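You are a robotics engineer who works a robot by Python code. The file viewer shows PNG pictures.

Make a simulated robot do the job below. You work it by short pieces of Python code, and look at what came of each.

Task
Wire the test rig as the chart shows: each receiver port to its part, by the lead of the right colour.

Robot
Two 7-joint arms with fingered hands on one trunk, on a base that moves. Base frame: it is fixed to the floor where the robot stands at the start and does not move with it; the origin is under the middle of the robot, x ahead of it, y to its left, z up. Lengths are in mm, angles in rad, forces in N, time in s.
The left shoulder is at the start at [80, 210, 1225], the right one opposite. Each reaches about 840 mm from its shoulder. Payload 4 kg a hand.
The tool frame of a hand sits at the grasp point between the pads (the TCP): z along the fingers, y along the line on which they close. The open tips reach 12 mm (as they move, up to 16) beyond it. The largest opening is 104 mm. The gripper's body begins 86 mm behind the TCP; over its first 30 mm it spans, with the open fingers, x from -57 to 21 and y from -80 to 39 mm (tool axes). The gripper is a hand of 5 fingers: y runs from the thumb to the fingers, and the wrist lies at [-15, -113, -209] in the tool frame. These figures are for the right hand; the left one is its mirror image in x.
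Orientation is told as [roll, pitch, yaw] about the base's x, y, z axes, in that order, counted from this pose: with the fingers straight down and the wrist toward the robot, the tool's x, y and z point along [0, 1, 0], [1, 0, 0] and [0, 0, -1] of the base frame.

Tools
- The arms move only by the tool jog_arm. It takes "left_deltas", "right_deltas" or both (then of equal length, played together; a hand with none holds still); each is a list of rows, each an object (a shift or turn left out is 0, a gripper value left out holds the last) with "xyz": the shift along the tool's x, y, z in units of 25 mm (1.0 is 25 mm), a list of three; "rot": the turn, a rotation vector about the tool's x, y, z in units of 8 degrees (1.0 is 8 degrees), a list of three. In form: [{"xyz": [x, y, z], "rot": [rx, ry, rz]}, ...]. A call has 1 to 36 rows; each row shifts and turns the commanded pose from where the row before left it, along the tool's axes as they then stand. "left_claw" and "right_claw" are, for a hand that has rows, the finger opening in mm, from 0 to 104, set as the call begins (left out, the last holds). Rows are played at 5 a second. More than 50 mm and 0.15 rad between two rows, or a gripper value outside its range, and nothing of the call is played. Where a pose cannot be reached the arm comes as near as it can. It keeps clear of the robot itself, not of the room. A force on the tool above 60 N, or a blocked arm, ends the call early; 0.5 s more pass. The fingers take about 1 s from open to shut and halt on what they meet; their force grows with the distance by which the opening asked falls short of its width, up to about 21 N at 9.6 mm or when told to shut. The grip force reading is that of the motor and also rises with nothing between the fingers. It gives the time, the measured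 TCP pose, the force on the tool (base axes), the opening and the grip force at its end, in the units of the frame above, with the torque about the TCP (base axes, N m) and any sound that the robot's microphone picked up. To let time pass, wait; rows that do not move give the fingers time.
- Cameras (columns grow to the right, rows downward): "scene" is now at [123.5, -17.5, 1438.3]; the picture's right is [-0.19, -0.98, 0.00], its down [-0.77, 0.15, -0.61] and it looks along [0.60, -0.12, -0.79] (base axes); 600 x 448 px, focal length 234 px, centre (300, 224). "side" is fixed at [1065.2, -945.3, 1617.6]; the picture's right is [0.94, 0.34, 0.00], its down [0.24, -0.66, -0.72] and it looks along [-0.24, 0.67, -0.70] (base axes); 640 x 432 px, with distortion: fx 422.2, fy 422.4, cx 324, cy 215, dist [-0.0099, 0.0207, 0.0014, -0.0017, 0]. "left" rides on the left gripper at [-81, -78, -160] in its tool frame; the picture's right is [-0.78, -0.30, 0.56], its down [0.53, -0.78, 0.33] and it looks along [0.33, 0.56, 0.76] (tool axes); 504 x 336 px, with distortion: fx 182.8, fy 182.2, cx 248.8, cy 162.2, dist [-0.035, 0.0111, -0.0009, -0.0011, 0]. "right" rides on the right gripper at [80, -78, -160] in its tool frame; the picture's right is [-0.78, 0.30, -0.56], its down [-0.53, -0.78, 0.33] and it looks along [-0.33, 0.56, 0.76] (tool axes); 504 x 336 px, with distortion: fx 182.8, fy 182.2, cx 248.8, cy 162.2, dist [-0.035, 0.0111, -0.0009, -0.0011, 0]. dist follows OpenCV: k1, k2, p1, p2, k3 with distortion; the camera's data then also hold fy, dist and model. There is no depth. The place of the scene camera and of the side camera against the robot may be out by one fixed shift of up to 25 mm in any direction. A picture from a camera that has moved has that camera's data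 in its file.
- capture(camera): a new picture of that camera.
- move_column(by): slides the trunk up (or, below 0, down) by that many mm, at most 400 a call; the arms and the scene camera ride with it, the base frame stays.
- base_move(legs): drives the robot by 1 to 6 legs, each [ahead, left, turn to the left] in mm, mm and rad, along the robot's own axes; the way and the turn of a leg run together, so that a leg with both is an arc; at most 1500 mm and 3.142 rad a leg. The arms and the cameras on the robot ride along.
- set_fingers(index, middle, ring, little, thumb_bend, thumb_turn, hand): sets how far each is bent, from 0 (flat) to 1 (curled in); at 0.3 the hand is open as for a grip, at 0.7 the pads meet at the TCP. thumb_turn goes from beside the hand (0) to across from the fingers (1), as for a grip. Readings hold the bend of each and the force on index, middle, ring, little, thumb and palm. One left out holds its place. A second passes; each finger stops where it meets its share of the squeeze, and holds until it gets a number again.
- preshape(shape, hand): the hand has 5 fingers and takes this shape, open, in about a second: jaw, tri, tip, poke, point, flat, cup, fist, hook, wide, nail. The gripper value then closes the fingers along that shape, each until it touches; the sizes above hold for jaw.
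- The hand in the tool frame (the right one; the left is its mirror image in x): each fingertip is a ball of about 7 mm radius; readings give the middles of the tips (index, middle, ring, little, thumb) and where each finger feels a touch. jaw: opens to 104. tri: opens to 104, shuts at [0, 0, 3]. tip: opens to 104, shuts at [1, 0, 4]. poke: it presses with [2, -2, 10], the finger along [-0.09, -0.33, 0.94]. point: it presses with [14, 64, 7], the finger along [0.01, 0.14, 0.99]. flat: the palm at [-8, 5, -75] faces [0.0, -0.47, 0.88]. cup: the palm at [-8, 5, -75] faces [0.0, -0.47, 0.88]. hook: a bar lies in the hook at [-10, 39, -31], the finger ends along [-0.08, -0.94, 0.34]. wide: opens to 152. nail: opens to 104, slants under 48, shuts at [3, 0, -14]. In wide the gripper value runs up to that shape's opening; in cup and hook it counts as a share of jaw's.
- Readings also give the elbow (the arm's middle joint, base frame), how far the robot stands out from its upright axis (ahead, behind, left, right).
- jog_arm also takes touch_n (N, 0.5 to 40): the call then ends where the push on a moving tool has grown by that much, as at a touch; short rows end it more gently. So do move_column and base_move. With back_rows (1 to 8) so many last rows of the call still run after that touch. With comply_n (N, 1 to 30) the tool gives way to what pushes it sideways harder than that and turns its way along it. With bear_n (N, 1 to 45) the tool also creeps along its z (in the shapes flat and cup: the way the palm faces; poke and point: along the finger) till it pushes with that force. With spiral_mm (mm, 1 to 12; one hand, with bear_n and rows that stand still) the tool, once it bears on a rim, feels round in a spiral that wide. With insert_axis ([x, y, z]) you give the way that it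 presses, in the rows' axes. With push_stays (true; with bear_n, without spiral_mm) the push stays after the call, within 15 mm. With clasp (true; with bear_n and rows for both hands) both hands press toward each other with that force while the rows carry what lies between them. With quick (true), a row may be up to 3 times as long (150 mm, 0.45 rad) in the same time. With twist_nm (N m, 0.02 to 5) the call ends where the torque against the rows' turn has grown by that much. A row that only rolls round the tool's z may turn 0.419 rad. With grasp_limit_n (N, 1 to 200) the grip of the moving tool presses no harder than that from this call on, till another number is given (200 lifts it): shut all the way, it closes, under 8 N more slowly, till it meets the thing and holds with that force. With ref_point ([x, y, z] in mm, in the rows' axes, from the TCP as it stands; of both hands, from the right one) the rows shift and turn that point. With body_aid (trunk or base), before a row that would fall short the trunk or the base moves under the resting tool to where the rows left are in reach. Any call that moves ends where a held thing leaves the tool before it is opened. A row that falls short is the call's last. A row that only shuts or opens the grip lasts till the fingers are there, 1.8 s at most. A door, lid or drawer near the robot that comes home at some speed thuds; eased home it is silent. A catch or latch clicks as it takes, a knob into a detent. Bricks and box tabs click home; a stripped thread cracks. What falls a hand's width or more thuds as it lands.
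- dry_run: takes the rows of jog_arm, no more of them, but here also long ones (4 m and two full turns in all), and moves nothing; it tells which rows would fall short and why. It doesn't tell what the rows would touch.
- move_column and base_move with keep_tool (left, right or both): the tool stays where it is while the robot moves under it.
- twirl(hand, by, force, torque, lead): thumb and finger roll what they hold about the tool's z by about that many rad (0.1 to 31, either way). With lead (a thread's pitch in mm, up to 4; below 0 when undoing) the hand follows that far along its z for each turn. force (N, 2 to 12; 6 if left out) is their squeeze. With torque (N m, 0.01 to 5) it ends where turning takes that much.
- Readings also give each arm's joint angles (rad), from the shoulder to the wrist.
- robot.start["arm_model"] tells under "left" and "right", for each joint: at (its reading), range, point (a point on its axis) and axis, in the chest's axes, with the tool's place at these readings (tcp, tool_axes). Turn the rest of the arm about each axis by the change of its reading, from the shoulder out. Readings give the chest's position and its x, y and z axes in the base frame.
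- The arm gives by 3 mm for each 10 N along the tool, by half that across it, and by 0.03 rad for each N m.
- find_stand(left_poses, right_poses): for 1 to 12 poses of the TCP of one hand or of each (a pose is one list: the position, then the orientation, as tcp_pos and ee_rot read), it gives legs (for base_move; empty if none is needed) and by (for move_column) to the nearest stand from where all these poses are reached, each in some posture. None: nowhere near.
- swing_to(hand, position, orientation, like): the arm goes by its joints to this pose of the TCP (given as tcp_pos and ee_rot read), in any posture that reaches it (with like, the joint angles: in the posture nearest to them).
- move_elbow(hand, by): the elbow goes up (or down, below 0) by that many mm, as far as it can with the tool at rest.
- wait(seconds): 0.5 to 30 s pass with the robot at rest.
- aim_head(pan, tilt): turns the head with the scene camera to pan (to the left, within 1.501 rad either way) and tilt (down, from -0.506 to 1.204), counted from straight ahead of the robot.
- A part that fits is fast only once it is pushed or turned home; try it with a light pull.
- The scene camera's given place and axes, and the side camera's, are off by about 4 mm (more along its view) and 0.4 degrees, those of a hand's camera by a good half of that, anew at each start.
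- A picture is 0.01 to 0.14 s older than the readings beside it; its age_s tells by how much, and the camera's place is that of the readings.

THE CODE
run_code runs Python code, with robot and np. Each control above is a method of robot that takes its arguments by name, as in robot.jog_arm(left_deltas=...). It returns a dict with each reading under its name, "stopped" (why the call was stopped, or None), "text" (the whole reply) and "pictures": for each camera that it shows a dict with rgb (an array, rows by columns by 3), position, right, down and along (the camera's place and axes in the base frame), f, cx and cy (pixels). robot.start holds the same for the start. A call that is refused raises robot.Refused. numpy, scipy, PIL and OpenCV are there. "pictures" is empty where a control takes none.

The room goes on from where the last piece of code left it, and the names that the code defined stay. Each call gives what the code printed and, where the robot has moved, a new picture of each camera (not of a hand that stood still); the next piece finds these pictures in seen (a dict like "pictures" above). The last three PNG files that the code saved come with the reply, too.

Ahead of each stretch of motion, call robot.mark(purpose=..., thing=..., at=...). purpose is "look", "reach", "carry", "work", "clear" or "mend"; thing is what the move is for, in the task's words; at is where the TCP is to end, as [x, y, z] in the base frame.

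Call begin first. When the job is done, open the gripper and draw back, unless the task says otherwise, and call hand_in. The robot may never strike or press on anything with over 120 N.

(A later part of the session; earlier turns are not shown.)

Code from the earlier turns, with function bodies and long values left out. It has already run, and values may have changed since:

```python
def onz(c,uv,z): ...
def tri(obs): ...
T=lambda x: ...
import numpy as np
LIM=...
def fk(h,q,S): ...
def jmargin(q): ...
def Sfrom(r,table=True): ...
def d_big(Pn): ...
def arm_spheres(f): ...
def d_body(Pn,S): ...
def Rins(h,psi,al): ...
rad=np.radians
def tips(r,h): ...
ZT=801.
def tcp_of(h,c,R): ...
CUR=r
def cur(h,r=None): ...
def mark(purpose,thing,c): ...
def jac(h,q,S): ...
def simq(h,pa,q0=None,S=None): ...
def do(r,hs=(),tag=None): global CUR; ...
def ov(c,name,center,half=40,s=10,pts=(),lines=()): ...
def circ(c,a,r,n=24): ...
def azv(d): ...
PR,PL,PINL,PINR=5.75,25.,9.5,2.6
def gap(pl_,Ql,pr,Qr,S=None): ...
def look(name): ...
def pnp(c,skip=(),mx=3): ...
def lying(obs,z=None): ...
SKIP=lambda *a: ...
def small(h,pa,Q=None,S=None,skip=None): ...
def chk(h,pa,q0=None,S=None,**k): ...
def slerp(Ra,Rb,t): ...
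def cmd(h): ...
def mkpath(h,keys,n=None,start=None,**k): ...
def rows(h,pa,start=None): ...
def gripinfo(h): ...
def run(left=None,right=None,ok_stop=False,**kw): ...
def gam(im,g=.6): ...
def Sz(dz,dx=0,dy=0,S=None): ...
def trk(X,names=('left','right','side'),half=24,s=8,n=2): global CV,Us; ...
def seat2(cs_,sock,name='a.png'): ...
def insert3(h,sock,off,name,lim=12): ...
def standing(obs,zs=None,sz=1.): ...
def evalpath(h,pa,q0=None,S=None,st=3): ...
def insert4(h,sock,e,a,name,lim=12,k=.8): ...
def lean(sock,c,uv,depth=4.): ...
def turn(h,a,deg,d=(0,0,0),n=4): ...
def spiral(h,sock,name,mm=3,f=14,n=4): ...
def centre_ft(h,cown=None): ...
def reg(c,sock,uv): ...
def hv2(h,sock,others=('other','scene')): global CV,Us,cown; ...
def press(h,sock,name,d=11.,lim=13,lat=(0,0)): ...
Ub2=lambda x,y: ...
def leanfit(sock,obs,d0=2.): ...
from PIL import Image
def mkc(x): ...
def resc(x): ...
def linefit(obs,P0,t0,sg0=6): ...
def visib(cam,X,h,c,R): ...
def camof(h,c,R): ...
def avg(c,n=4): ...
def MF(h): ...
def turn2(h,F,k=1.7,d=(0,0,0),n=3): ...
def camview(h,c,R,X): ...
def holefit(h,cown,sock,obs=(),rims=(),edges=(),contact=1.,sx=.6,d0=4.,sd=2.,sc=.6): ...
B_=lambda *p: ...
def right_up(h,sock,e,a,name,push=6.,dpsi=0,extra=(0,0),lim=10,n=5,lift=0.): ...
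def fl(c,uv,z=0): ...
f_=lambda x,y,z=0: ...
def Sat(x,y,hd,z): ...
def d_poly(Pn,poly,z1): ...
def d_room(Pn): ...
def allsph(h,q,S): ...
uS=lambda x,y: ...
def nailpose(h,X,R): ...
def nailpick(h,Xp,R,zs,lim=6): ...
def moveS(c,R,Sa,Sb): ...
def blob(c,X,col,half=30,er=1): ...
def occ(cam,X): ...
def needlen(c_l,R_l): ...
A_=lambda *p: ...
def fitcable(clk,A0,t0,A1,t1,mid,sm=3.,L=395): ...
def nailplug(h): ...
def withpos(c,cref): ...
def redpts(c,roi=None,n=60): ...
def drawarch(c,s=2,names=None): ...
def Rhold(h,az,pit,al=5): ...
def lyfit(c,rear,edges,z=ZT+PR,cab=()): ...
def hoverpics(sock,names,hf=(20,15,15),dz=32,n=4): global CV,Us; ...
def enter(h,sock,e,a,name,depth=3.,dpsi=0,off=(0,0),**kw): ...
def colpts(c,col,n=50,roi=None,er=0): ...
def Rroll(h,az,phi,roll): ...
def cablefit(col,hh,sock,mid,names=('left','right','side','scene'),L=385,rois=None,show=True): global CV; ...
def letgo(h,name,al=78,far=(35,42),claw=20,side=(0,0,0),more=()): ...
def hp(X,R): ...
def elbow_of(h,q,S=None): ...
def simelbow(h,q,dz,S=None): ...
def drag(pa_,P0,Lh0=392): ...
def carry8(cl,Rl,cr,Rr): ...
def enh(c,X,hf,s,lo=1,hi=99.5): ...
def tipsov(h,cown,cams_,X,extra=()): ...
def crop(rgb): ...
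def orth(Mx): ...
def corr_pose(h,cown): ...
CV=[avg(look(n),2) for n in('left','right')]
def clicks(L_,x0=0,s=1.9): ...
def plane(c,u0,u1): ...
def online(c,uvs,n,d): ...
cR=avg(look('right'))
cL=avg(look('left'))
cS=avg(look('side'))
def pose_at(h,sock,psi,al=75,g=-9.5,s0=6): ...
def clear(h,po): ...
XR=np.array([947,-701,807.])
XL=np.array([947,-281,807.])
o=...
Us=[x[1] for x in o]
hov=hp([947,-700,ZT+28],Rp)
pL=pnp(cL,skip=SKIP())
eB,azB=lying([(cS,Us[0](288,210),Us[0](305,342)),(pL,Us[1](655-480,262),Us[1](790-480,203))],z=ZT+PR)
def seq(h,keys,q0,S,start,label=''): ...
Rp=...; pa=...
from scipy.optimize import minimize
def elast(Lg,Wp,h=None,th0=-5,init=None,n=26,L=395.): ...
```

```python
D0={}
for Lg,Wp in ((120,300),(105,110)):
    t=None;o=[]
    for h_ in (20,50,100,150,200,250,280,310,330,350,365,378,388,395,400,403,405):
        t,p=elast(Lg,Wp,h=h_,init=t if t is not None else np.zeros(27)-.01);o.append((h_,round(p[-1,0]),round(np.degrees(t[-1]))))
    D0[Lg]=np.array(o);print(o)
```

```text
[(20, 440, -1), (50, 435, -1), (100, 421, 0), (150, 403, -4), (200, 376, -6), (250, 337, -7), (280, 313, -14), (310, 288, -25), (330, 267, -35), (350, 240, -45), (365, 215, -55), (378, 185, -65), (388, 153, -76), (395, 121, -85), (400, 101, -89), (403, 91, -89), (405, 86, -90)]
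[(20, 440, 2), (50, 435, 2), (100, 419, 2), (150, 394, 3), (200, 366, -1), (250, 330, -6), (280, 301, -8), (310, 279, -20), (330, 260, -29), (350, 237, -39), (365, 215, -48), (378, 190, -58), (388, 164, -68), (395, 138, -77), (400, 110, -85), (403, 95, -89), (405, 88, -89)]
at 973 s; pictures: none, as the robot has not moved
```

```python
Dh=(D0[120]+D0[105])/2
def arcpts(pin,u,R,hs,mg=4):
    return [hp(np.r_[pin[:2]-u*(np.interp(h_+3*(h_/402)**4,Dh[:,0],Dh[:,1])+mg*(1-(h_/402)**30)),ZT+h_],R) for h_ in hs]
pinB=np.array([953,-259.]);uB=np.array([0,1.])
def blackeval(S,psi9=35,verbose=False,psiS=70):
    res={}
    def sq(h,keys,q0,start,label):
        pa=mkpath(h,keys,start=start);ev,Q=evalpath(h,pa,q0,S);res[label]=ev
        if verbose: print(' ',label,ev,Q[-1].round(2))
        return pa,Q
    dS=S[0]-Sfrom(CUR)[0]
    q=simq('right',[cmd('right')]*3,None,S)[-1];Rp=Rhold('right',azB,-3)
    pa,Q=sq('right',[((cmd('right')[0]+hov[0])/2+[0,-10,20],slerp(cmd('right')[1],Rp,.5)),hp([951,-702,ZT+28],Rp),hp([951,-702,ZT+7],Rp)],q,cmd('right'),'pick')
    pa,Q=sq('right',arcpts(pinB,uB,Rp,(100,200,280,350,388,402)),Q[-1],pa[-1],'arc');paR,QR=pa,Q
    ql=simq('left',[cmd('left')]*3,None,S)[-1]
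    pl,Ql=sq('left',[(np.array([930,-230,1000.]),Rins('left',rad(30),rad(72))),(np.array([953,-259,830.]),Rins('left',rad(40),rad(77)))],ql,cmd('left'),'Lgrab');g1=gap(pl[-3:],Ql[-3:],paR[-1:],QR[-1:],S)
    pl,Ql=sq('left',[(np.array([940,-380,940.]),Rins('left',rad(50),rad(76))),(np.array([870,-510,910.]),Rins('left',rad(65),rad(76))),pose_at('left','SWITCH',psiS,g=27),pose_at('left','SWITCH',psiS)],Ql[-1],pl[-1],'Lsw')
    pa,Q=sq('right',[hp([860,-690,1140],Rhold('right',-85,-5))],Q[-1],pa[-1],'hold')
    pa,Q=sq('right',[hp([850,-745,1030],Rroll('right',-98,15,22)),(np.array([845,-680,950.]),Rins('right',rad(15),rad(76)))],Q[-1],pa[-1],'regrab')
    pl,Ql=sq('left',[(np.array([900,-450,960.]),Rins('left',rad(40),rad(72))),(np.array([850,-640,1040.]),Rins('left',0,rad(67)))],Ql[-1],pl[-1],'cage')
    pa,Q=sq('right',[(np.array([800,-660,1030.]),Rins('right',rad(20),rad(76))),(np.array([700,-630,1000.]),Rins('right',rad(28),rad(76))),(np.array([680,-570,900.]),Rins('right',rad(psi9),rad(76))),pose_at('right',9,psi9,g=27),pose_at('right',9,psi9)],Q[-1],pa[-1],'p9')
    return res,g1
import time;t0=time.time()
for x in (430,380,330,280):
  for y in (-470,-400):
    for z in (1440,1400):
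        res,g1=blackeval(Sat(x,y,0,z))
        print(x,y,z,'gap',g1,{k:(v['jm'],v['arm'],v['body'],v['err']) for k,v in res.items() if v['jm']<.15 or v['arm']<30 or v['body']<25 or v['err']>1 or v['j2']>1.8})
print(time.time()-t0)
```

```text
430 -470 1440 gap 109 {'Lgrab': (0.07, 83, 142, 0.0), 'Lsw': (0.1, 78, 118, 0.0), 'regrab': (-0.0, 227, 97, 0.0), 'cage': (0.14, 116, 118, 0.0), 'p9': (-0.01, 112, 107, 30.0)}
430 -470 1400 gap 112 {'Lgrab': (-0.01, 83, 143, 0.0), 'Lsw': (0.02, 77, 131, 0.0), 'regrab': (-0.01, 226, 104, 0.0), 'cage': (0.09, 116, 124, 0.0), 'p9': (-0.01, 112, 106, 30.6)}
430 -400 1440 gap 130 {'Lgrab': (0.07, 84, 136, 0.0), 'Lsw': (0.08, 79, 97, 0.0), 'regrab': (-0.01, 223, 100, 0.0), 'p9': (-0.01, 99, 107, 7.0)}
430 -400 1400 gap 130 {'Lgrab': (-0.01, 82, 143, 0.0), 'Lsw': (-0.01, 76, 111, 0.0), 'regrab': (0.0, 223, 103, 0.0), 'cage': (0.09, 116, 106, 0.0), 'p9': (-0.01, 98, 105, 6.0)}
380 -470 1440 gap 110 {'pick': (0.08, 138, 91, 0.0), 'Lgrab': (-0.01, 88, 123, 15.5), 'Lsw': (0.01, 78, 111, 0.0), 'cage': (0.07, 116, 115, 0.0), 'p9': (-0.01, 96, 109, 0.0)}
380 -470 1400 gap 116 {'Lgrab': (-0.01, 85, 141, 0.0), 'Lsw': (0.01, 79, 126, 0.0), 'cage': (0.06, 117, 124, 0.0), 'p9': (-0.01, 96, 115, 0.0)}
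380 -400 1440 gap 124 {'pick': (0.11, 142, 108, 0.0), 'Lgrab': (-0.01, 89, 111, 6.1), 'Lsw': (-0.01, 80, 89, 0.0), 'cage': (0.05, 116, 94, 0.0), 'p9': (-0.01, 97, 132, 0.0)}
380 -400 1400 gap 128 {'pick': (0.01, 139, 136, 0.0), 'Lgrab': (-0.01, 86, 137, 0.0), 'Lsw': (-0.01, 81, 107, 0.0), 'cage': (0.05, 117, 104, 0.0), 'p9': (-0.01, 96, 144, 0.0)}
330 -470 1440 gap 133 {'pick': (0.01, 146, 92, 8.0), 'arc': (-0.01, 152, 91, 0.0), 'Lgrab': (-0.01, 101, 129, 52.6), 'Lsw': (0.0, 80, 96, 0.0), 'cage': (0.03, 93, 100, 0.0)}
330 -470 1400 gap 139 {'pick': (0.03, 137, 121, 0.0), 'Lgrab': (-0.01, 85, 128, 26.2), 'Lsw': (0.0, 81, 117, 0.0), 'cage': (0.03, 102, 110, 0.0)}
330 -400 1440 gap 147 {'pick': (-0.0, 150, 110, 16.2), 'arc': (-0.01, 155, 109, 0.0), 'Lgrab': (-0.01, 105, 119, 44.6), 'Lsw': (-0.01, 67, 67, 3.4), 'hold': (0.05, 162, 110, 0.0), 'regrab': (-0.01, 226, 175, 0.0), 'cage': (-0.01, 71, 68, 0.0), 'p9': (-0.0, 100, 165, 0.0)}
330 -400 1400 gap 171 {'Lgrab': (0.14, 55, 116, 21.4), 'Lsw': (0.03, 49, 84, 0.0), 'cage': (0.11, 52, 89, 0.0)}
280 -470 1440 gap 147 {'pick': (-0.0, 176, 108, 52.7), 'arc': (0.07, 70, 109, 318.5), 'Lgrab': (-0.01, 87, 132, 90.2), 'Lsw': (-0.01, 55, 84, 19.8), 'hold': (0.07, 70, 134, 207.5), 'regrab': (-0.01, 73, 146, 0.0), 'cage': (-0.01, 61, 87, 0.0), 'p9': (-0.01, 98, 144, 0.0)}
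280 -470 1400 gap 171 {'pick': (-0.01, 155, 111, 18.9), 'arc': (0.06, 160, 103, 0.0), 'Lgrab': (0.14, 50, 130, 68.9), 'Lsw': (0.01, 30, 87, 0.0), 'hold': (0.16, 164, 105, 0.0), 'regrab': (0.06, 223, 160, 0.0), 'p9': (-0.01, 98, 157, 0.0)}
280 -400 1440 gap 171 {'pick': (-0.0, 167, 114, 50.4), 'arc': (-0.01, 81, 114, 266.1), 'Lgrab': (0.05, 65, 111, 79.7), 'Lsw': (0.05, 40, 68, 37.4), 'hold': (-0.01, 81, 125, 214.2), 'regrab': (-0.01, 82, 136, 0.0), 'cage': (0.0, 45, 71, 0.0), 'p9': (0.11, 102, 157, 0.0)}
280 -400 1400 gap 171 {'pick': (-0.01, 161, 116, 22.9), 'arc': (-0.01, 75, 117, 291.2), 'Lgrab': (0.06, 52, 116, 57.6), 'Lsw': (0.02, 30, 72, 13.0), 'hold': (-0.01, 75, 128, 227.5), 'regrab': (-0.01, 77, 139, 0.0), 'cage': (0.0, 35, 75, 0.0), 'p9': (0.07, 101, 172, 0.0)}
23.908530950546265
at 973 s; pictures: none, as the robot has not moved
```

```python
def bestq(h,pose,q0,S):
    q=simq(h,[pose]*3,q0,S)[-1];out=[]
    for sg in (1,-1):
        qq=q.copy()
        for it in range(40):
            f=fk(h,qq,S);err=np.linalg.norm(f['p']-tcp_of(h,*pose));Pn,rs=arm_spheres(f)
            if err<1: out.append((round(float(jmargin(qq[None]).min()),2),int((d_big(Pn)-rs).min()),int((d_body(Pn[4:],S)-rs[4:]).min()),qq.round(2).tolist()))
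            n=np.linalg.svd(jac(h,qq,S)[2])[2][-1]
            if it==0: n=n*sg
            elif n@pn<0: n=-n
            pn=n;qq=simq(h,[pose],qq+n*.06,S)[-1]
    out=[o for o in out if o[1]>25 and o[2]>25]
    return max(out) if out else None
q9=np.array([1.7,.6,-2.3,1.45,.8,-.45,-.1])
for x in (430,380,340):
  for y in (-470,-410):
    for hd in (0,15,-15):
        print(x,y,hd,[bestq('right',pose_at('right',9,ps),q9,Sat(x,y,hd,1440)) for ps in (35,)])
```

```text
430 -470 0 [None]
430 -470 15 [None]
430 -470 -15 [(0.24, 101, 120, [0.94, 0.56, -2.33, 1.34, 0.49, -0.29, 0.4])]
430 -410 0 [None]
430 -410 15 [None]
430 -410 -15 [(0.21, 96, 132, [1.27, 0.56, -2.36, 1.35, 1.02, -0.37, -0.35])]
380 -470 0 [(0.19, 99, 135, [1.29, 0.57, -2.38, 1.36, 0.57, -0.29, 0.29])]
380 -470 15 [None]
380 -470 -15 [(0.63, 96, 85, [1.04, 0.29, -1.94, 1.22, 0.83, -0.54, -0.38])]
380 -410 0 [(0.18, 96, 136, [1.62, 0.57, -2.39, 1.36, 1.1, -0.38, -0.46])]
380 -410 15 [(-0.05, 96, 159, [1.87, 0.77, -2.62, 1.44, 1.2, -0.16, -0.4])]
380 -410 -15 [(0.57, 98, 95, [1.27, 0.33, -2.0, 1.23, 1.01, -0.63, -0.65])]
340 -470 0 [(0.44, 96, 111, [1.32, 0.43, -2.13, 1.27, 0.87, -0.44, -0.23])]
340 -470 15 [(0.12, 97, 139, [1.73, 0.6, -2.45, 1.39, 0.78, -0.28, -0.0])]
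340 -470 -15 [(1.06, 99, 37, [-0.26, 0.09, -0.2, 1.09, 0.71, -0.76, -0.74])]
340 -410 0 [(0.39, 97, 128, [1.45, 0.52, -2.17, 1.27, 1.16, -0.46, -0.53])]
340 -410 15 [(0.1, 96, 158, [1.75, 0.74, -2.47, 1.37, 1.33, -0.23, -0.49])]
340 -410 -15 [(1.07, 101, 47, [0.49, 0.1, -0.82, 1.11, 0.81, -0.85, -0.89])]
at 973 s; pictures: none, as the robot has not moved
```

```python
Rp=Rhold('right',azB,-3);Xp=eB+azv(azB)*11.5
hv=(np.r_[Xp[:2],ZT+28]+Rp[:,2]*18.5,Rp)
cr,Rr=cmd('right');cl,Rl=cmd('left')
pr=mkpath('right',[((cr+hv[0])/2+[0,-6,14],slerp(Rr,Rp,.5)),hv],v=16)
pl=mkpath('left',[(np.array([890,-380,1070.]),Rins('left',rad(12),rad(69))),(np.array([945,-235,950.]),Rins('left',rad(28),rad(74)))],v=30)
n=max(len(pl),len(pr));pl+=pl[-1:]*(n-len(pl));pr+=pr[-1:]*(n-len(pr))
Ql=chk('left',pl);Qr=chk('right',pr);print(gap(pl,Ql,pr,Qr),n)
```

```text
left n 14 armcl 111 handcl 40 jm 0.08 err 0.0 sw [115, 117, 120, 120, 119] qend [ 0.77  1.35 -2.48  1.1   0.15  0.34  1.7 ]
  rig 149@13 table 155 {}
right n 14 armcl 161 handcl 54 jm 0.13 err 0.0 sw [79, 57, 44, 38, 38] qend [ 0.8   0.43 -1.38  0.86 -0.14 -0.41  0.76]
  rig 43@10 table 17 {'grey': '24@13'}
198 14
at 973 s; pictures: none, as the robot has not moved
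```

```python
pl2=pl+mkpath('left',[(np.array([965,-295,850.]),Rins('left',rad(30),rad(77))),(np.array([950,-331,830.]),Rins('left',rad(30),rad(77)))],start=pl[-1],v=20)
ev,Q=evalpath('left',pl2);print(ev,Q[::3].round(2));small('left',pl2,Q)
d=robot.dry_run(left_deltas=rows('left',pl2));print(d['text'][:600])
```

```text
{'j2': 1.58, 'jm': 0.08, 'q6': 0.05, 'arm': 93, 'body': 141, 'hcl': 21, 'err': 0.0, 'dq': 0.13} [[ 0.38  1.39 -2.07  1.88  0.4  -0.98  2.16]
 [ 0.63  1.5  -2.2   1.89  0.36 -0.64  2.02]
 [ 0.77  1.58 -2.33  1.76  0.33 -0.27  1.9 ]
 [ 0.81  1.53 -2.43  1.49  0.24  0.05  1.81]
 [ 0.78  1.37 -2.48  1.14  0.16  0.31  1.71]
 [ 0.73  1.29 -2.47  1.01  0.15  0.34  1.69]
 [ 0.61  1.13 -2.43  0.8   0.14  0.35  1.65]
 [ 0.5   1.01 -2.38  0.66  0.14  0.33  1.63]
 [ 0.46  0.95 -2.33  0.67  0.15  0.26  1.59]]
  rig 60@24 table 35 {}
every row is in reach
left fingertips at the last pose, as now bent (base frame): [[1026.0, -57.0, 831.0], [1030.0, -40.0, 828.0], [1007.0, -5.0, 882.0], [1009.0, 8.0, 886.0], [981.0, -37.0, 831.0]]
at 973 s; pictures: scene, side
```

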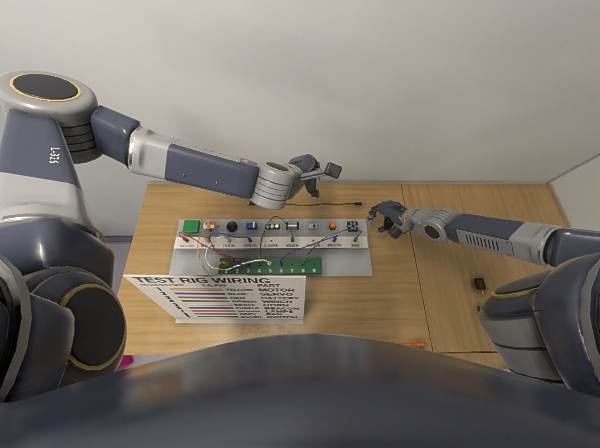

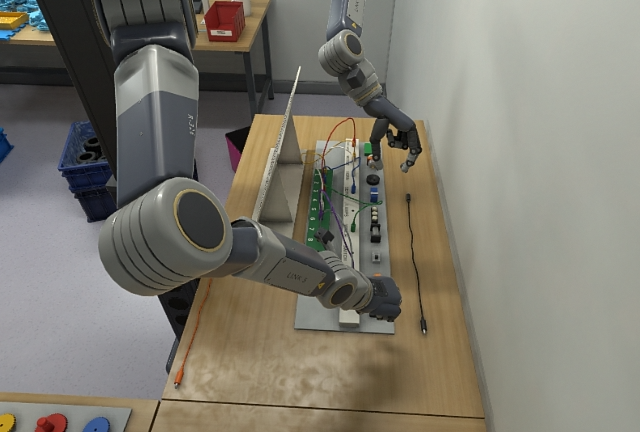

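```python
mark('reach','black lead, right plug',hv[0])
do(robot.preshape(shape='nail',hand='right'),[])
r=run(left=pl,right=pr,right_claw=24,left_claw=30)
cR=avg(look('right'));cS=avg(look('side'));cL=avg(look('left'))
o=[enh(cR,Xp,30,12),enh(cS,Xp,20,18)];Us=[x[1] for x in o]
Image.fromarray(np.hstack([x[0] for x in o])).save('a.png');gripinfo('right');print(T(tips(CUR,'right'))[[0,4]].round(1))
```

```text
left c [ 944.9 -234.5  951.2] sw 121 jm 0.06 armcl 113 F [-1.7 -0.3 -0.5] w 30.1 ff [0.0, 0.0]
right c [ 952.3 -703.1  810.8] sw 38 jm 0.84 armcl 161 F [ 0.6 -0.9  0.2] w 25.3 ff [0.0, 0.0]
  err {'left': [-0.1, 0.5, 1.2], 'right': [-0.3, 1.0, 0.2]}
  tips [[2.9, 20.7, -14.9], [-9.7, -4.0, -47.3], [2.1, -19.8, -14.5]] touch None [0.0, 0.0, 0.1, 0.0, 0.0, 0.1]
[[ 972.  -698.9  830. ]
 [ 931.5 -699.9  827.5]]
at 978 s; pictures: scene, right, left, side, a.png
```

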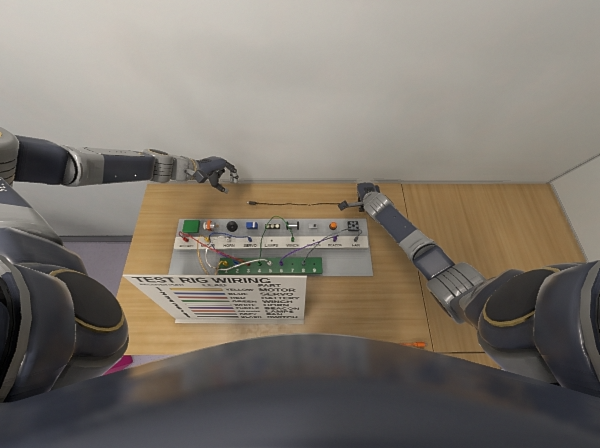

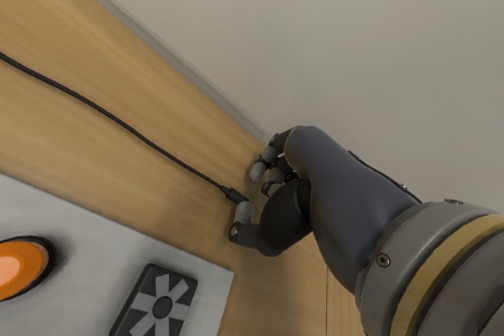

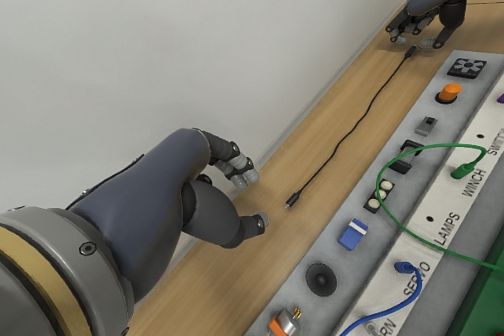

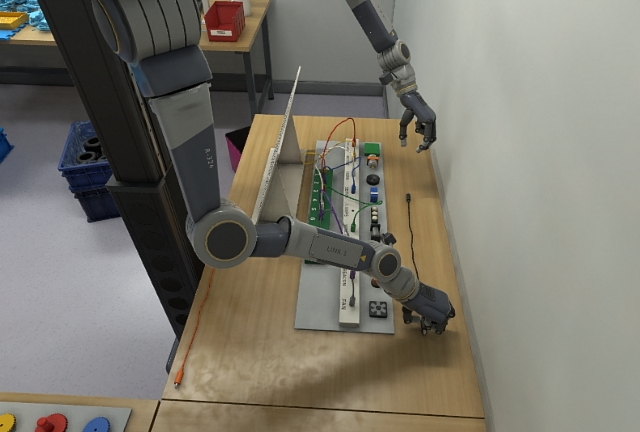

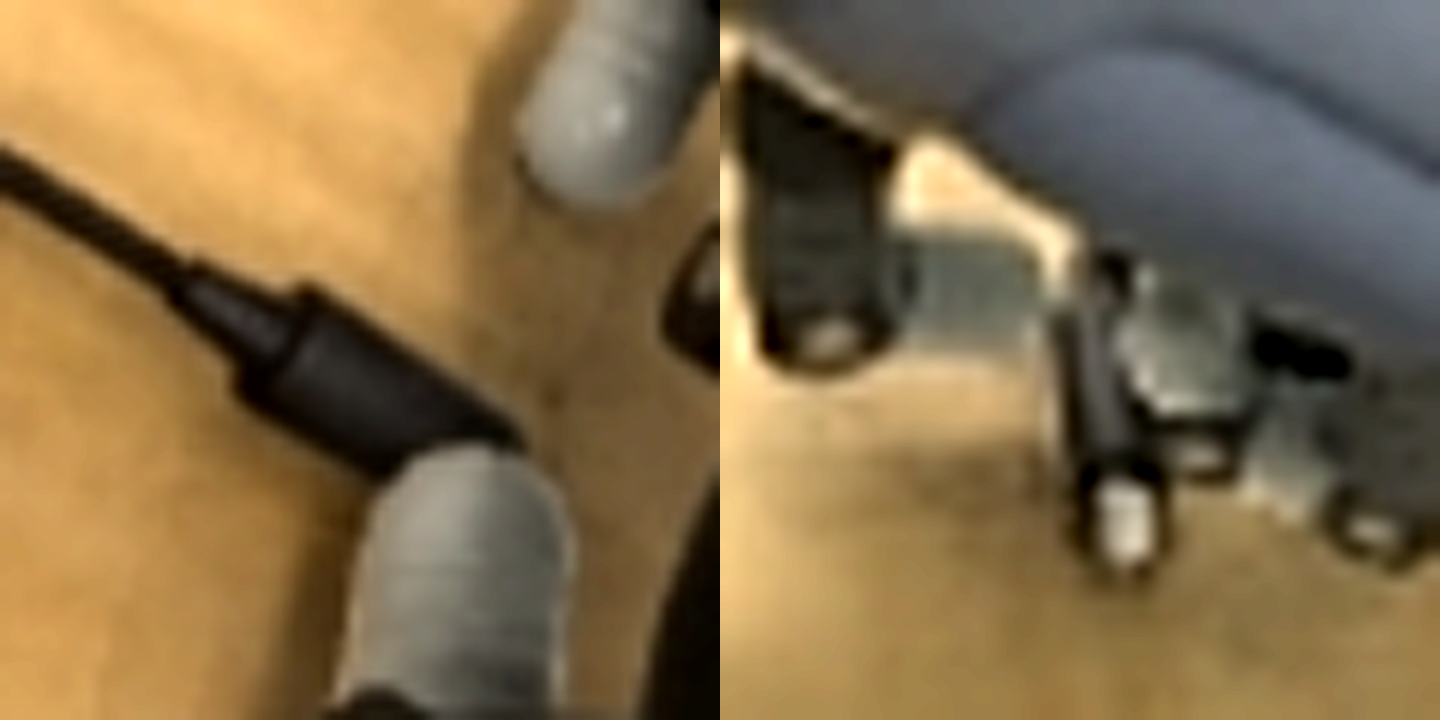

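```python
U=Us[0]
e,az=lyfit(cR,U(272,338),[U(*p_) for p_ in [(350,315),(280,422),(360,474),(490,412)]],cab=[U(188,283)])
ft=T(tips(CUR,'right'))[[0,4]];print(ft.mean(0).round(1),(e+azv(az)*11.5).round(1))
tipsov('right',cR,[(cR,30,12)],Xp,extra=[circ(e,azv(az),PR),circ(e+azv(az)*25,azv(az),PR)])
XL=np.array([951,-281,807.]);im,UL=enh(cL,XL,20,18);Image.fromarray(im).save('b.png')
```

```text
rear [ 948.8 -691.5  -90.9] [-0.1  0.1 -1.1 -1.  -1.2 -1.  -0.3]
[ 951.7 -699.4  828.7] [ 948.6 -703.   806.8]
at 978 s; pictures: a.png, b.png
```

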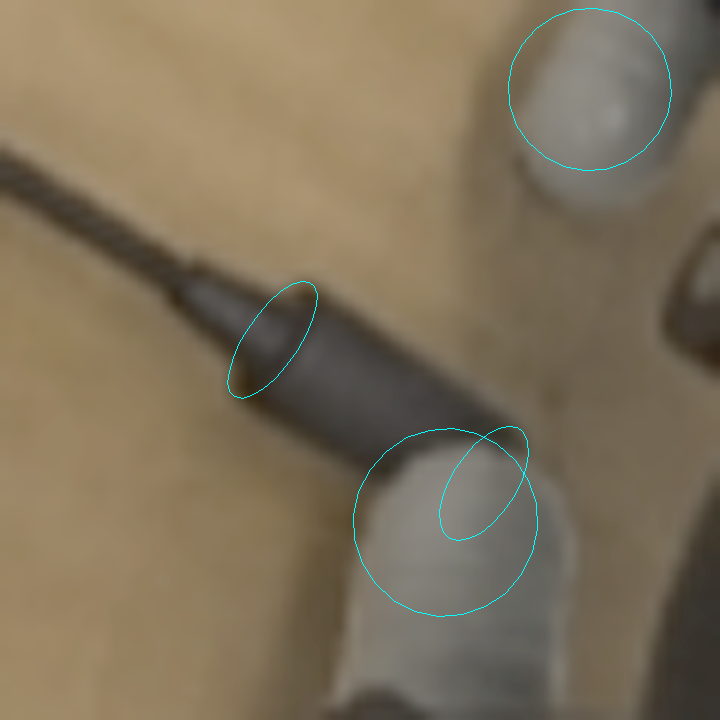

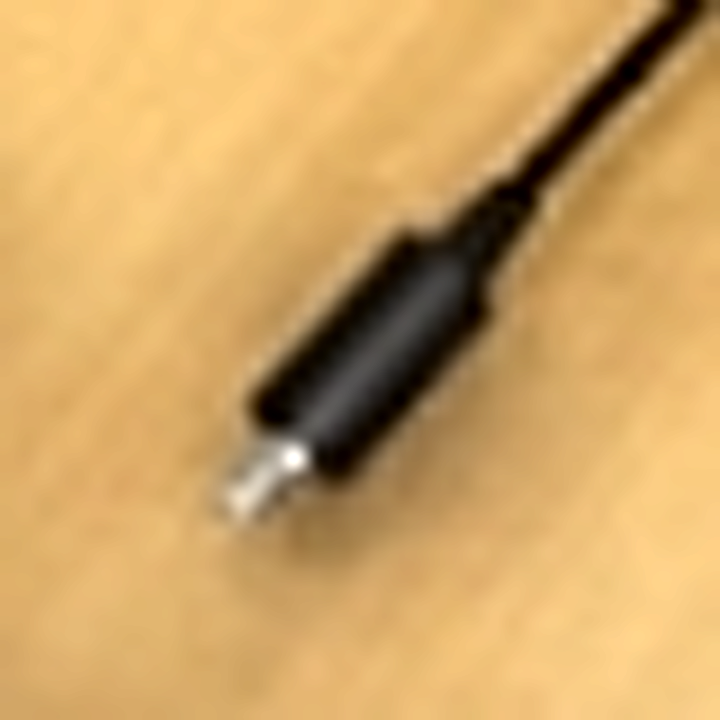

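```python
eL,azL=lying([(cL,UL(448,268),UL(295,445))],z=ZT+PR);pinB=(eL+azv(azL)*34.5)[:2];print(pinB)
r=nailpick('right',np.array([950.2,-702.,0]),Rp,ZT)
cR=look('right');Image.fromarray(enh(cR,Xp,30,12)[0]).save('a.png');Image.fromarray(np.zeros((8,8,3),np.uint8)).save('b.png')
```

```text
rear [ 951.7 -294.5  806.7] az 88.0 res [ 0.8 -1.1 -0.8  1.  -0.1]
[ 952.86 -260.02]
NOTE ['stopped in row 11 (right hand): touch']
touch True tips z [8.9 6.5] dxy [ 0.7 -2.2] [0.0, 0.1, 0.0, 0.0, 1.5, 0.0]
right c [ 952.2 -706.6  790.2] sw 38 jm 0.72 armcl 140 F [-0.9  0.1  3.3] w 8.0 ff [7.5, 6.6]
  tips [[4.1, 10.9, -14.0], [-9.3, -3.3, -58.1], [2.8, -12.8, -15.9]] touch [[4.5, 4.9, -11.4], None, None, None, [3.7, -7.7, -14.6]] [7.5, 0.1, 0.0, 0.1, 6.6, 0.1]
  tip z [6.8 7.6]
at 984 s; pictures: scene, right, side, a.png, b.png
```

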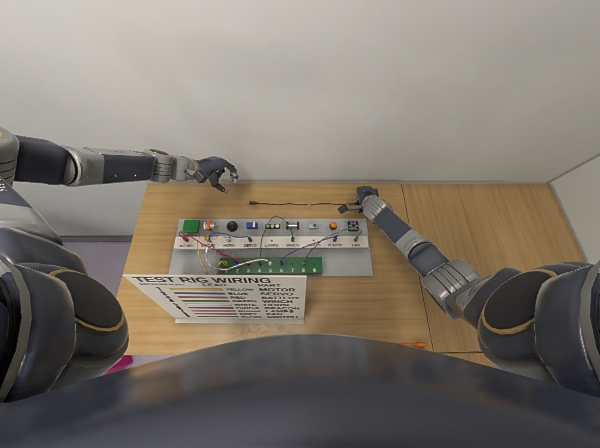

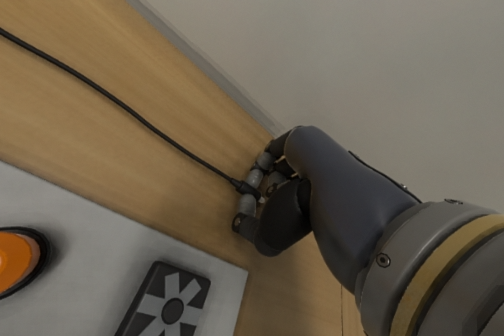

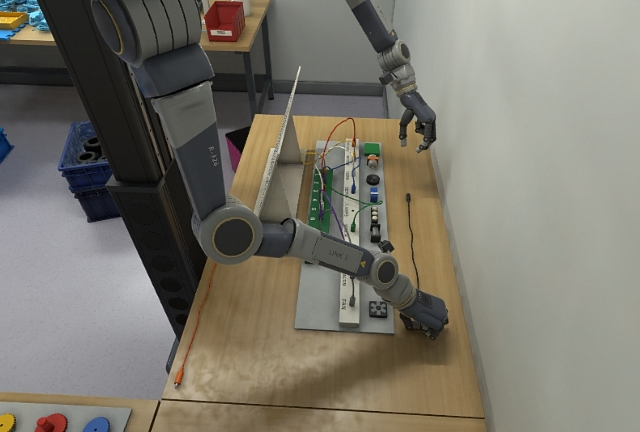

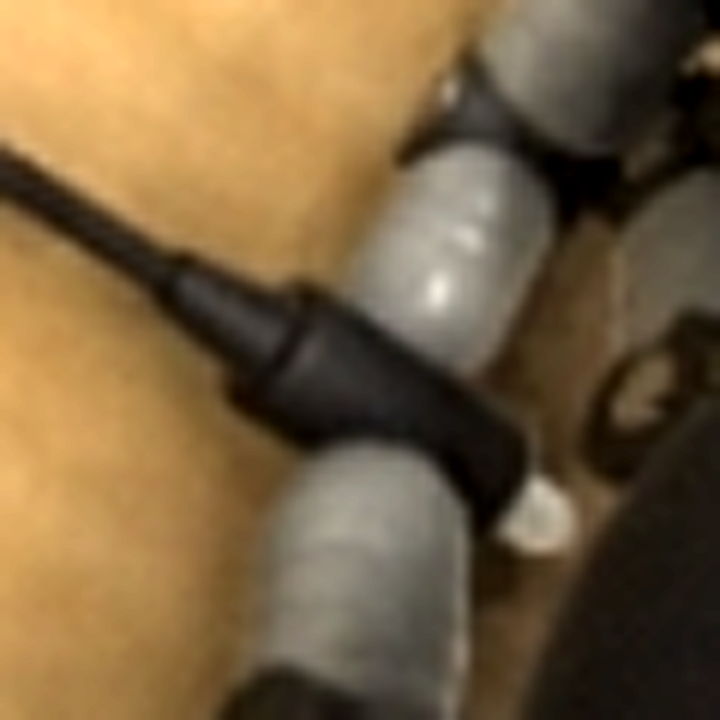

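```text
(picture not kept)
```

```python
pinT=np.array([947,-328.]);Rh=Rhold('right',-90,-5)
c0,R0h=cmd('right')
uB=np.array([.04,1.]);uB/=np.linalg.norm(uB)
k1=[(c0+[0,0,45],R0h)]
pa=mkpath('right',k1,v=8,ramp=1)
pa2=mkpath('right',[hp([944,-704,ZT+130],Rp)]+arcpts(pinT,uB,Rh,(200,250,290,320,345)),start=pa[-1],v=12,ramp=1)
pa=pa+pa2;Q=chk('right',pa);print(gap([cur('left')],[np.array(CUR['left_joint angles'])],pa,Q),len(pa),pa[-1][0].round(0))
mark('carry','black lead',pa[-1][0])
r=run(right=pa);gripinfo('right')
trk(np.r_[pinT,ZT+12],('left','side','right'),half=40,s=7)
```

```text
right n 37 armcl 144 handcl 54 jm 0.49 err 0.0 sw [38, 35, 32, 32, 39, 45] qend [ 0.6   0.68 -1.26  1.83  0.1  -1.52  0.76]
  rig 36@0 table 0 {'grey': '13@0'}
255 37 [ 939. -580. 1128.]
right c [ 937.  -581.5 1127.5] sw 44 jm 0.48 armcl 191 F [0.4 0.1 0. ] w 7.5 ff [4.9, 5.0]
  err {'right': [-1.7, -1.9, -0.5]}
  tips [[3.3, 8.4, -14.2], [-9.3, -3.3, -58.1], [3.2, -12.2, -14.6]] touch [[3.6, 5.5, -13.5], None, None, None, [3.5, -7.5, -14.3]] [4.9, 0.0, 0.0, 0.1, 5.0, 0.1]
at 993 s; pictures: scene, right, side, a.png
```

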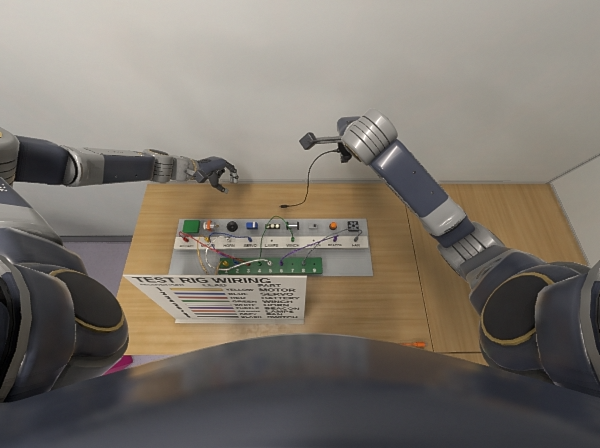

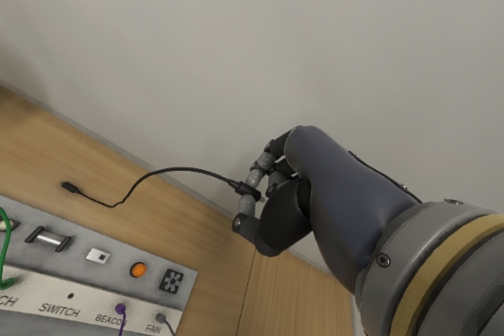

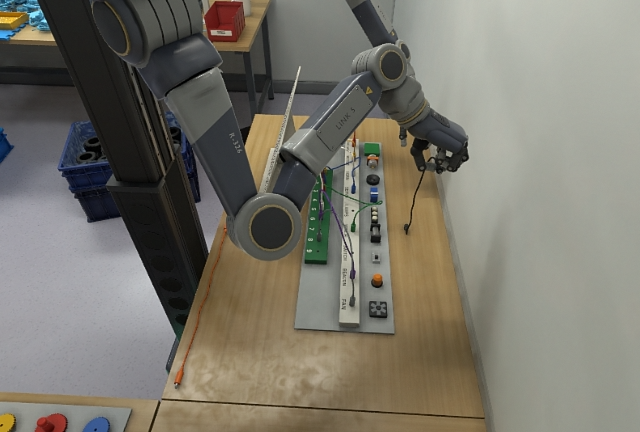

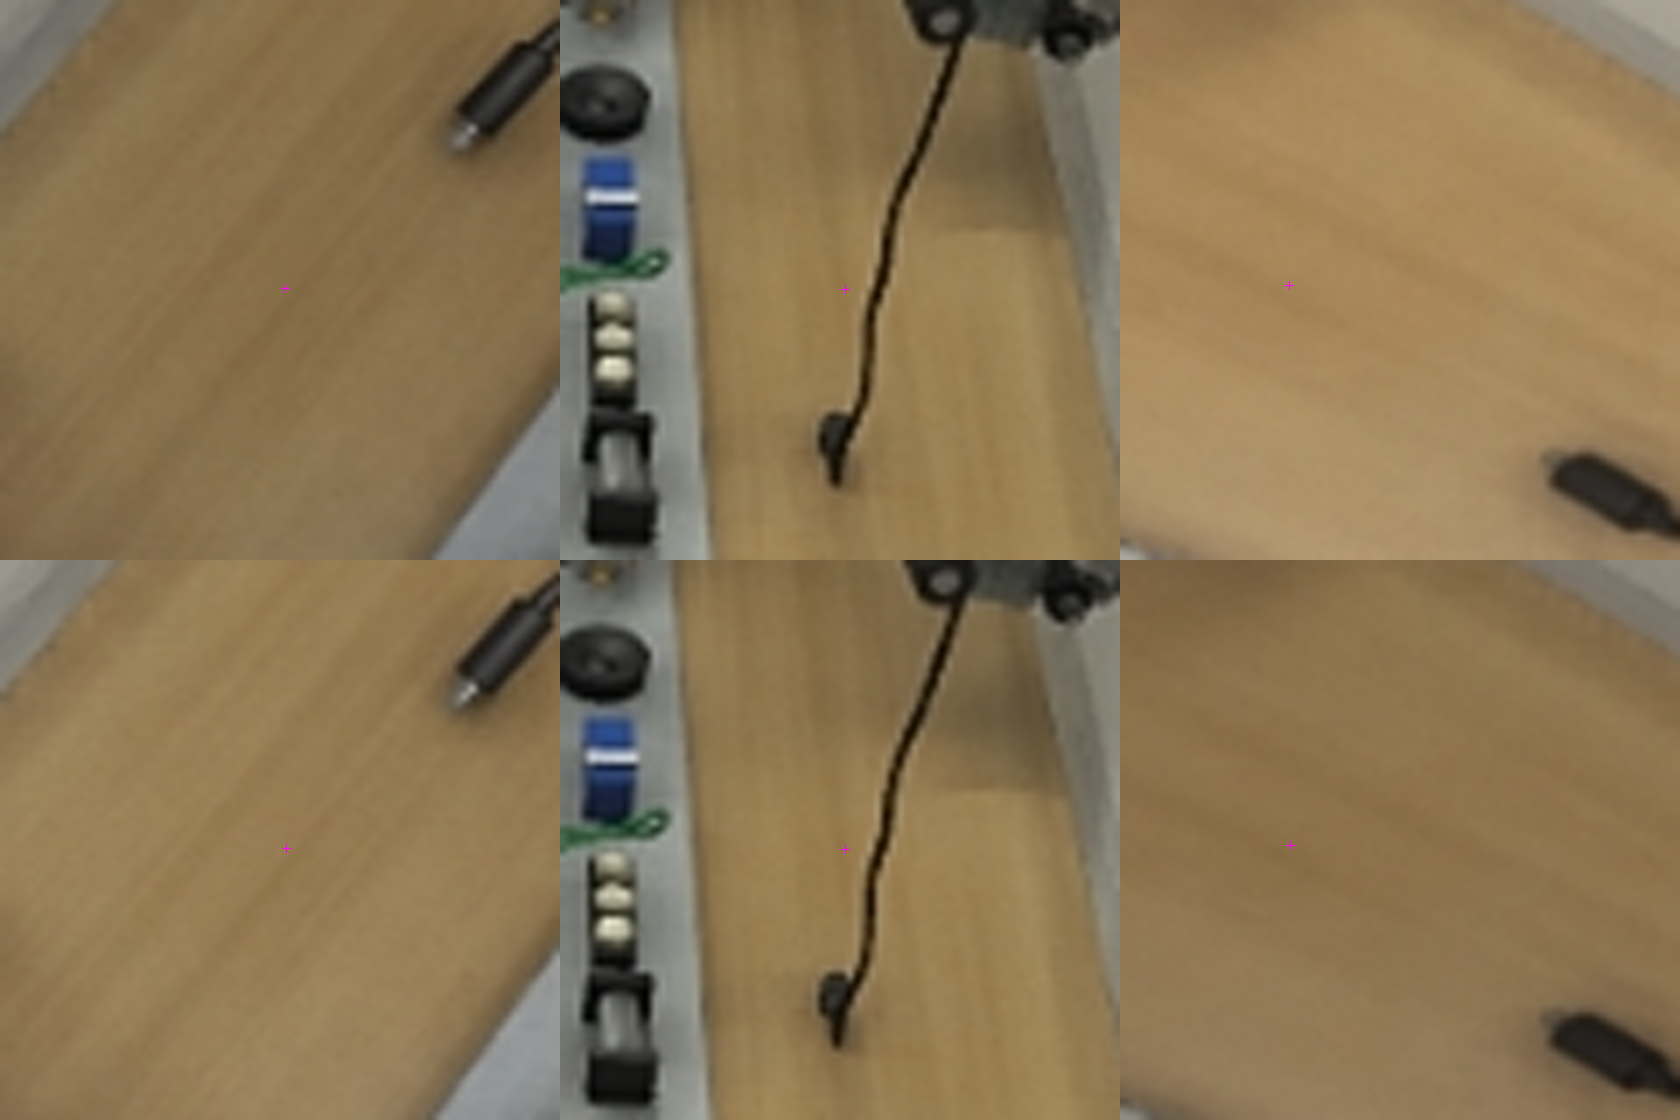

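```python
cL,cS,cR=CV
tipP,_=tri([(cL,Us[0](455,145)),(cR,Us[2](1545-1120,460))]);rearP,_=tri([(cL,Us[0](535,55)),(cR,Us[2](1630-1120,505))]);print(T(tipP).round(1),T(rearP).round(1))
print(T(onz(cL,Us[0](455,145),ZT+2)).round(1),T(onz(cR,Us[2](1545-1120,460),ZT+2)).round(1))
print(T(tips(CUR,'right'))[[0,4]].mean(0))
Image.fromarray(np.hstack([np.array(Image.fromarray(c_['rgb']).resize((1000,667),Image.BICUBIC)) for c_ in (cL,cR)])).save('a.png')
```

```text
[ 938.2 -390.5  800.3] [ 933.2 -415.2  816.4]
[ 937.9 -389.2  803. ] [ 937.3 -391.1  803. ]
[ 933.65 -577.23 1144.86]
at 993 s; pictures: a.png
```

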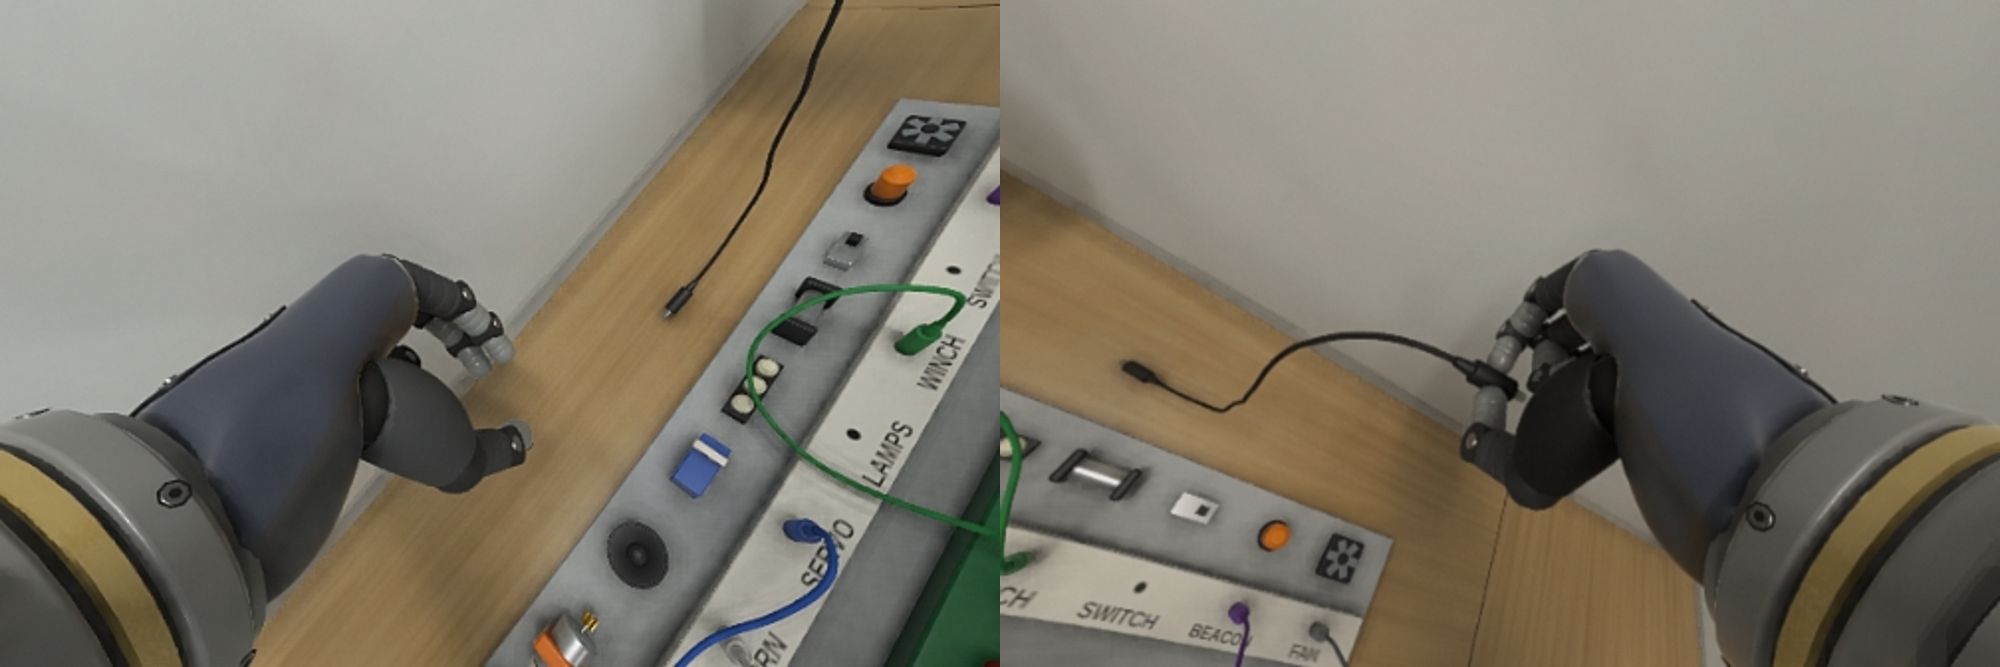

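```python
pin=np.array([938,-390.]);Rh=cmd('right')[1]
keys=[hp([939,pin[1]-d_,ZT+h_],Rh) for h_,d_ in ((362,178),(378,160),(390,132),(398,103),(402,85))]
pr=mkpath('right',keys,v=7,ramp=1.5);Qr=chk('right',pr)
pl=mkpath('left',[(np.array([960,-320,880.]),Rins('left',rad(30),rad(76)))],v=9);n=max(len(pl),len(pr));pl+=pl[-1:]*(n-len(pl));pr+=pr[-1:]*(n-len(pr))
Ql=chk('left',pl);Qr=simq('right',pr);print(gap(pl,Ql,pr,Qr),n)
mark('carry','black lead, far plug stood on its pin',pr[-1][0])
r=run(left=pl,right=pr);gripinfo('right')
trk(np.r_[pin,ZT+18],('left','side','right'),half=40,s=7)
```

```text
right n 20 armcl 184 handcl 67 jm 0.26 err 0.0 sw [45, 46, 48, 49, 50] qend [ 0.15  0.9  -1.1   1.71  0.17 -1.74  0.96]
  rig 307@0 table 337 {}
left n 20 armcl 95 handcl 25 jm 0.06 err 0.0 sw [121, 120, 121, 121, 121] qend [ 0.52  1.13 -2.43  0.87  0.21  0.23  1.65]
  rig 97@14 table 85 {}
186 20
left c [ 960.5 -320.8  879. ] sw 120 jm 0.14 armcl 98 F [1.  0.3 0. ] w 30.1 ff [0.1, 0.1]
right c [ 940.7 -479.6 1184.4] sw 49 jm 0.25 armcl 185 F [ 0.7 -0.3 -0.2] w 7.5 ff [4.9, 4.9]
  err {'left': [0.5, -0.8, -1.0], 'right': [0.2, 0.4, -0.6]}
  tips [[3.3, 8.4, -14.2], [-9.3, -3.3, -58.1], [3.2, -12.2, -14.6]] touch [[3.1, 5.2, -14.0], None, None, None, [3.1, -7.7, -14.7]] [4.9, 0.0, 0.1, 0.1, 4.9, 0.1]
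at 997 s; pictures: scene, right, left, side, a.png
```

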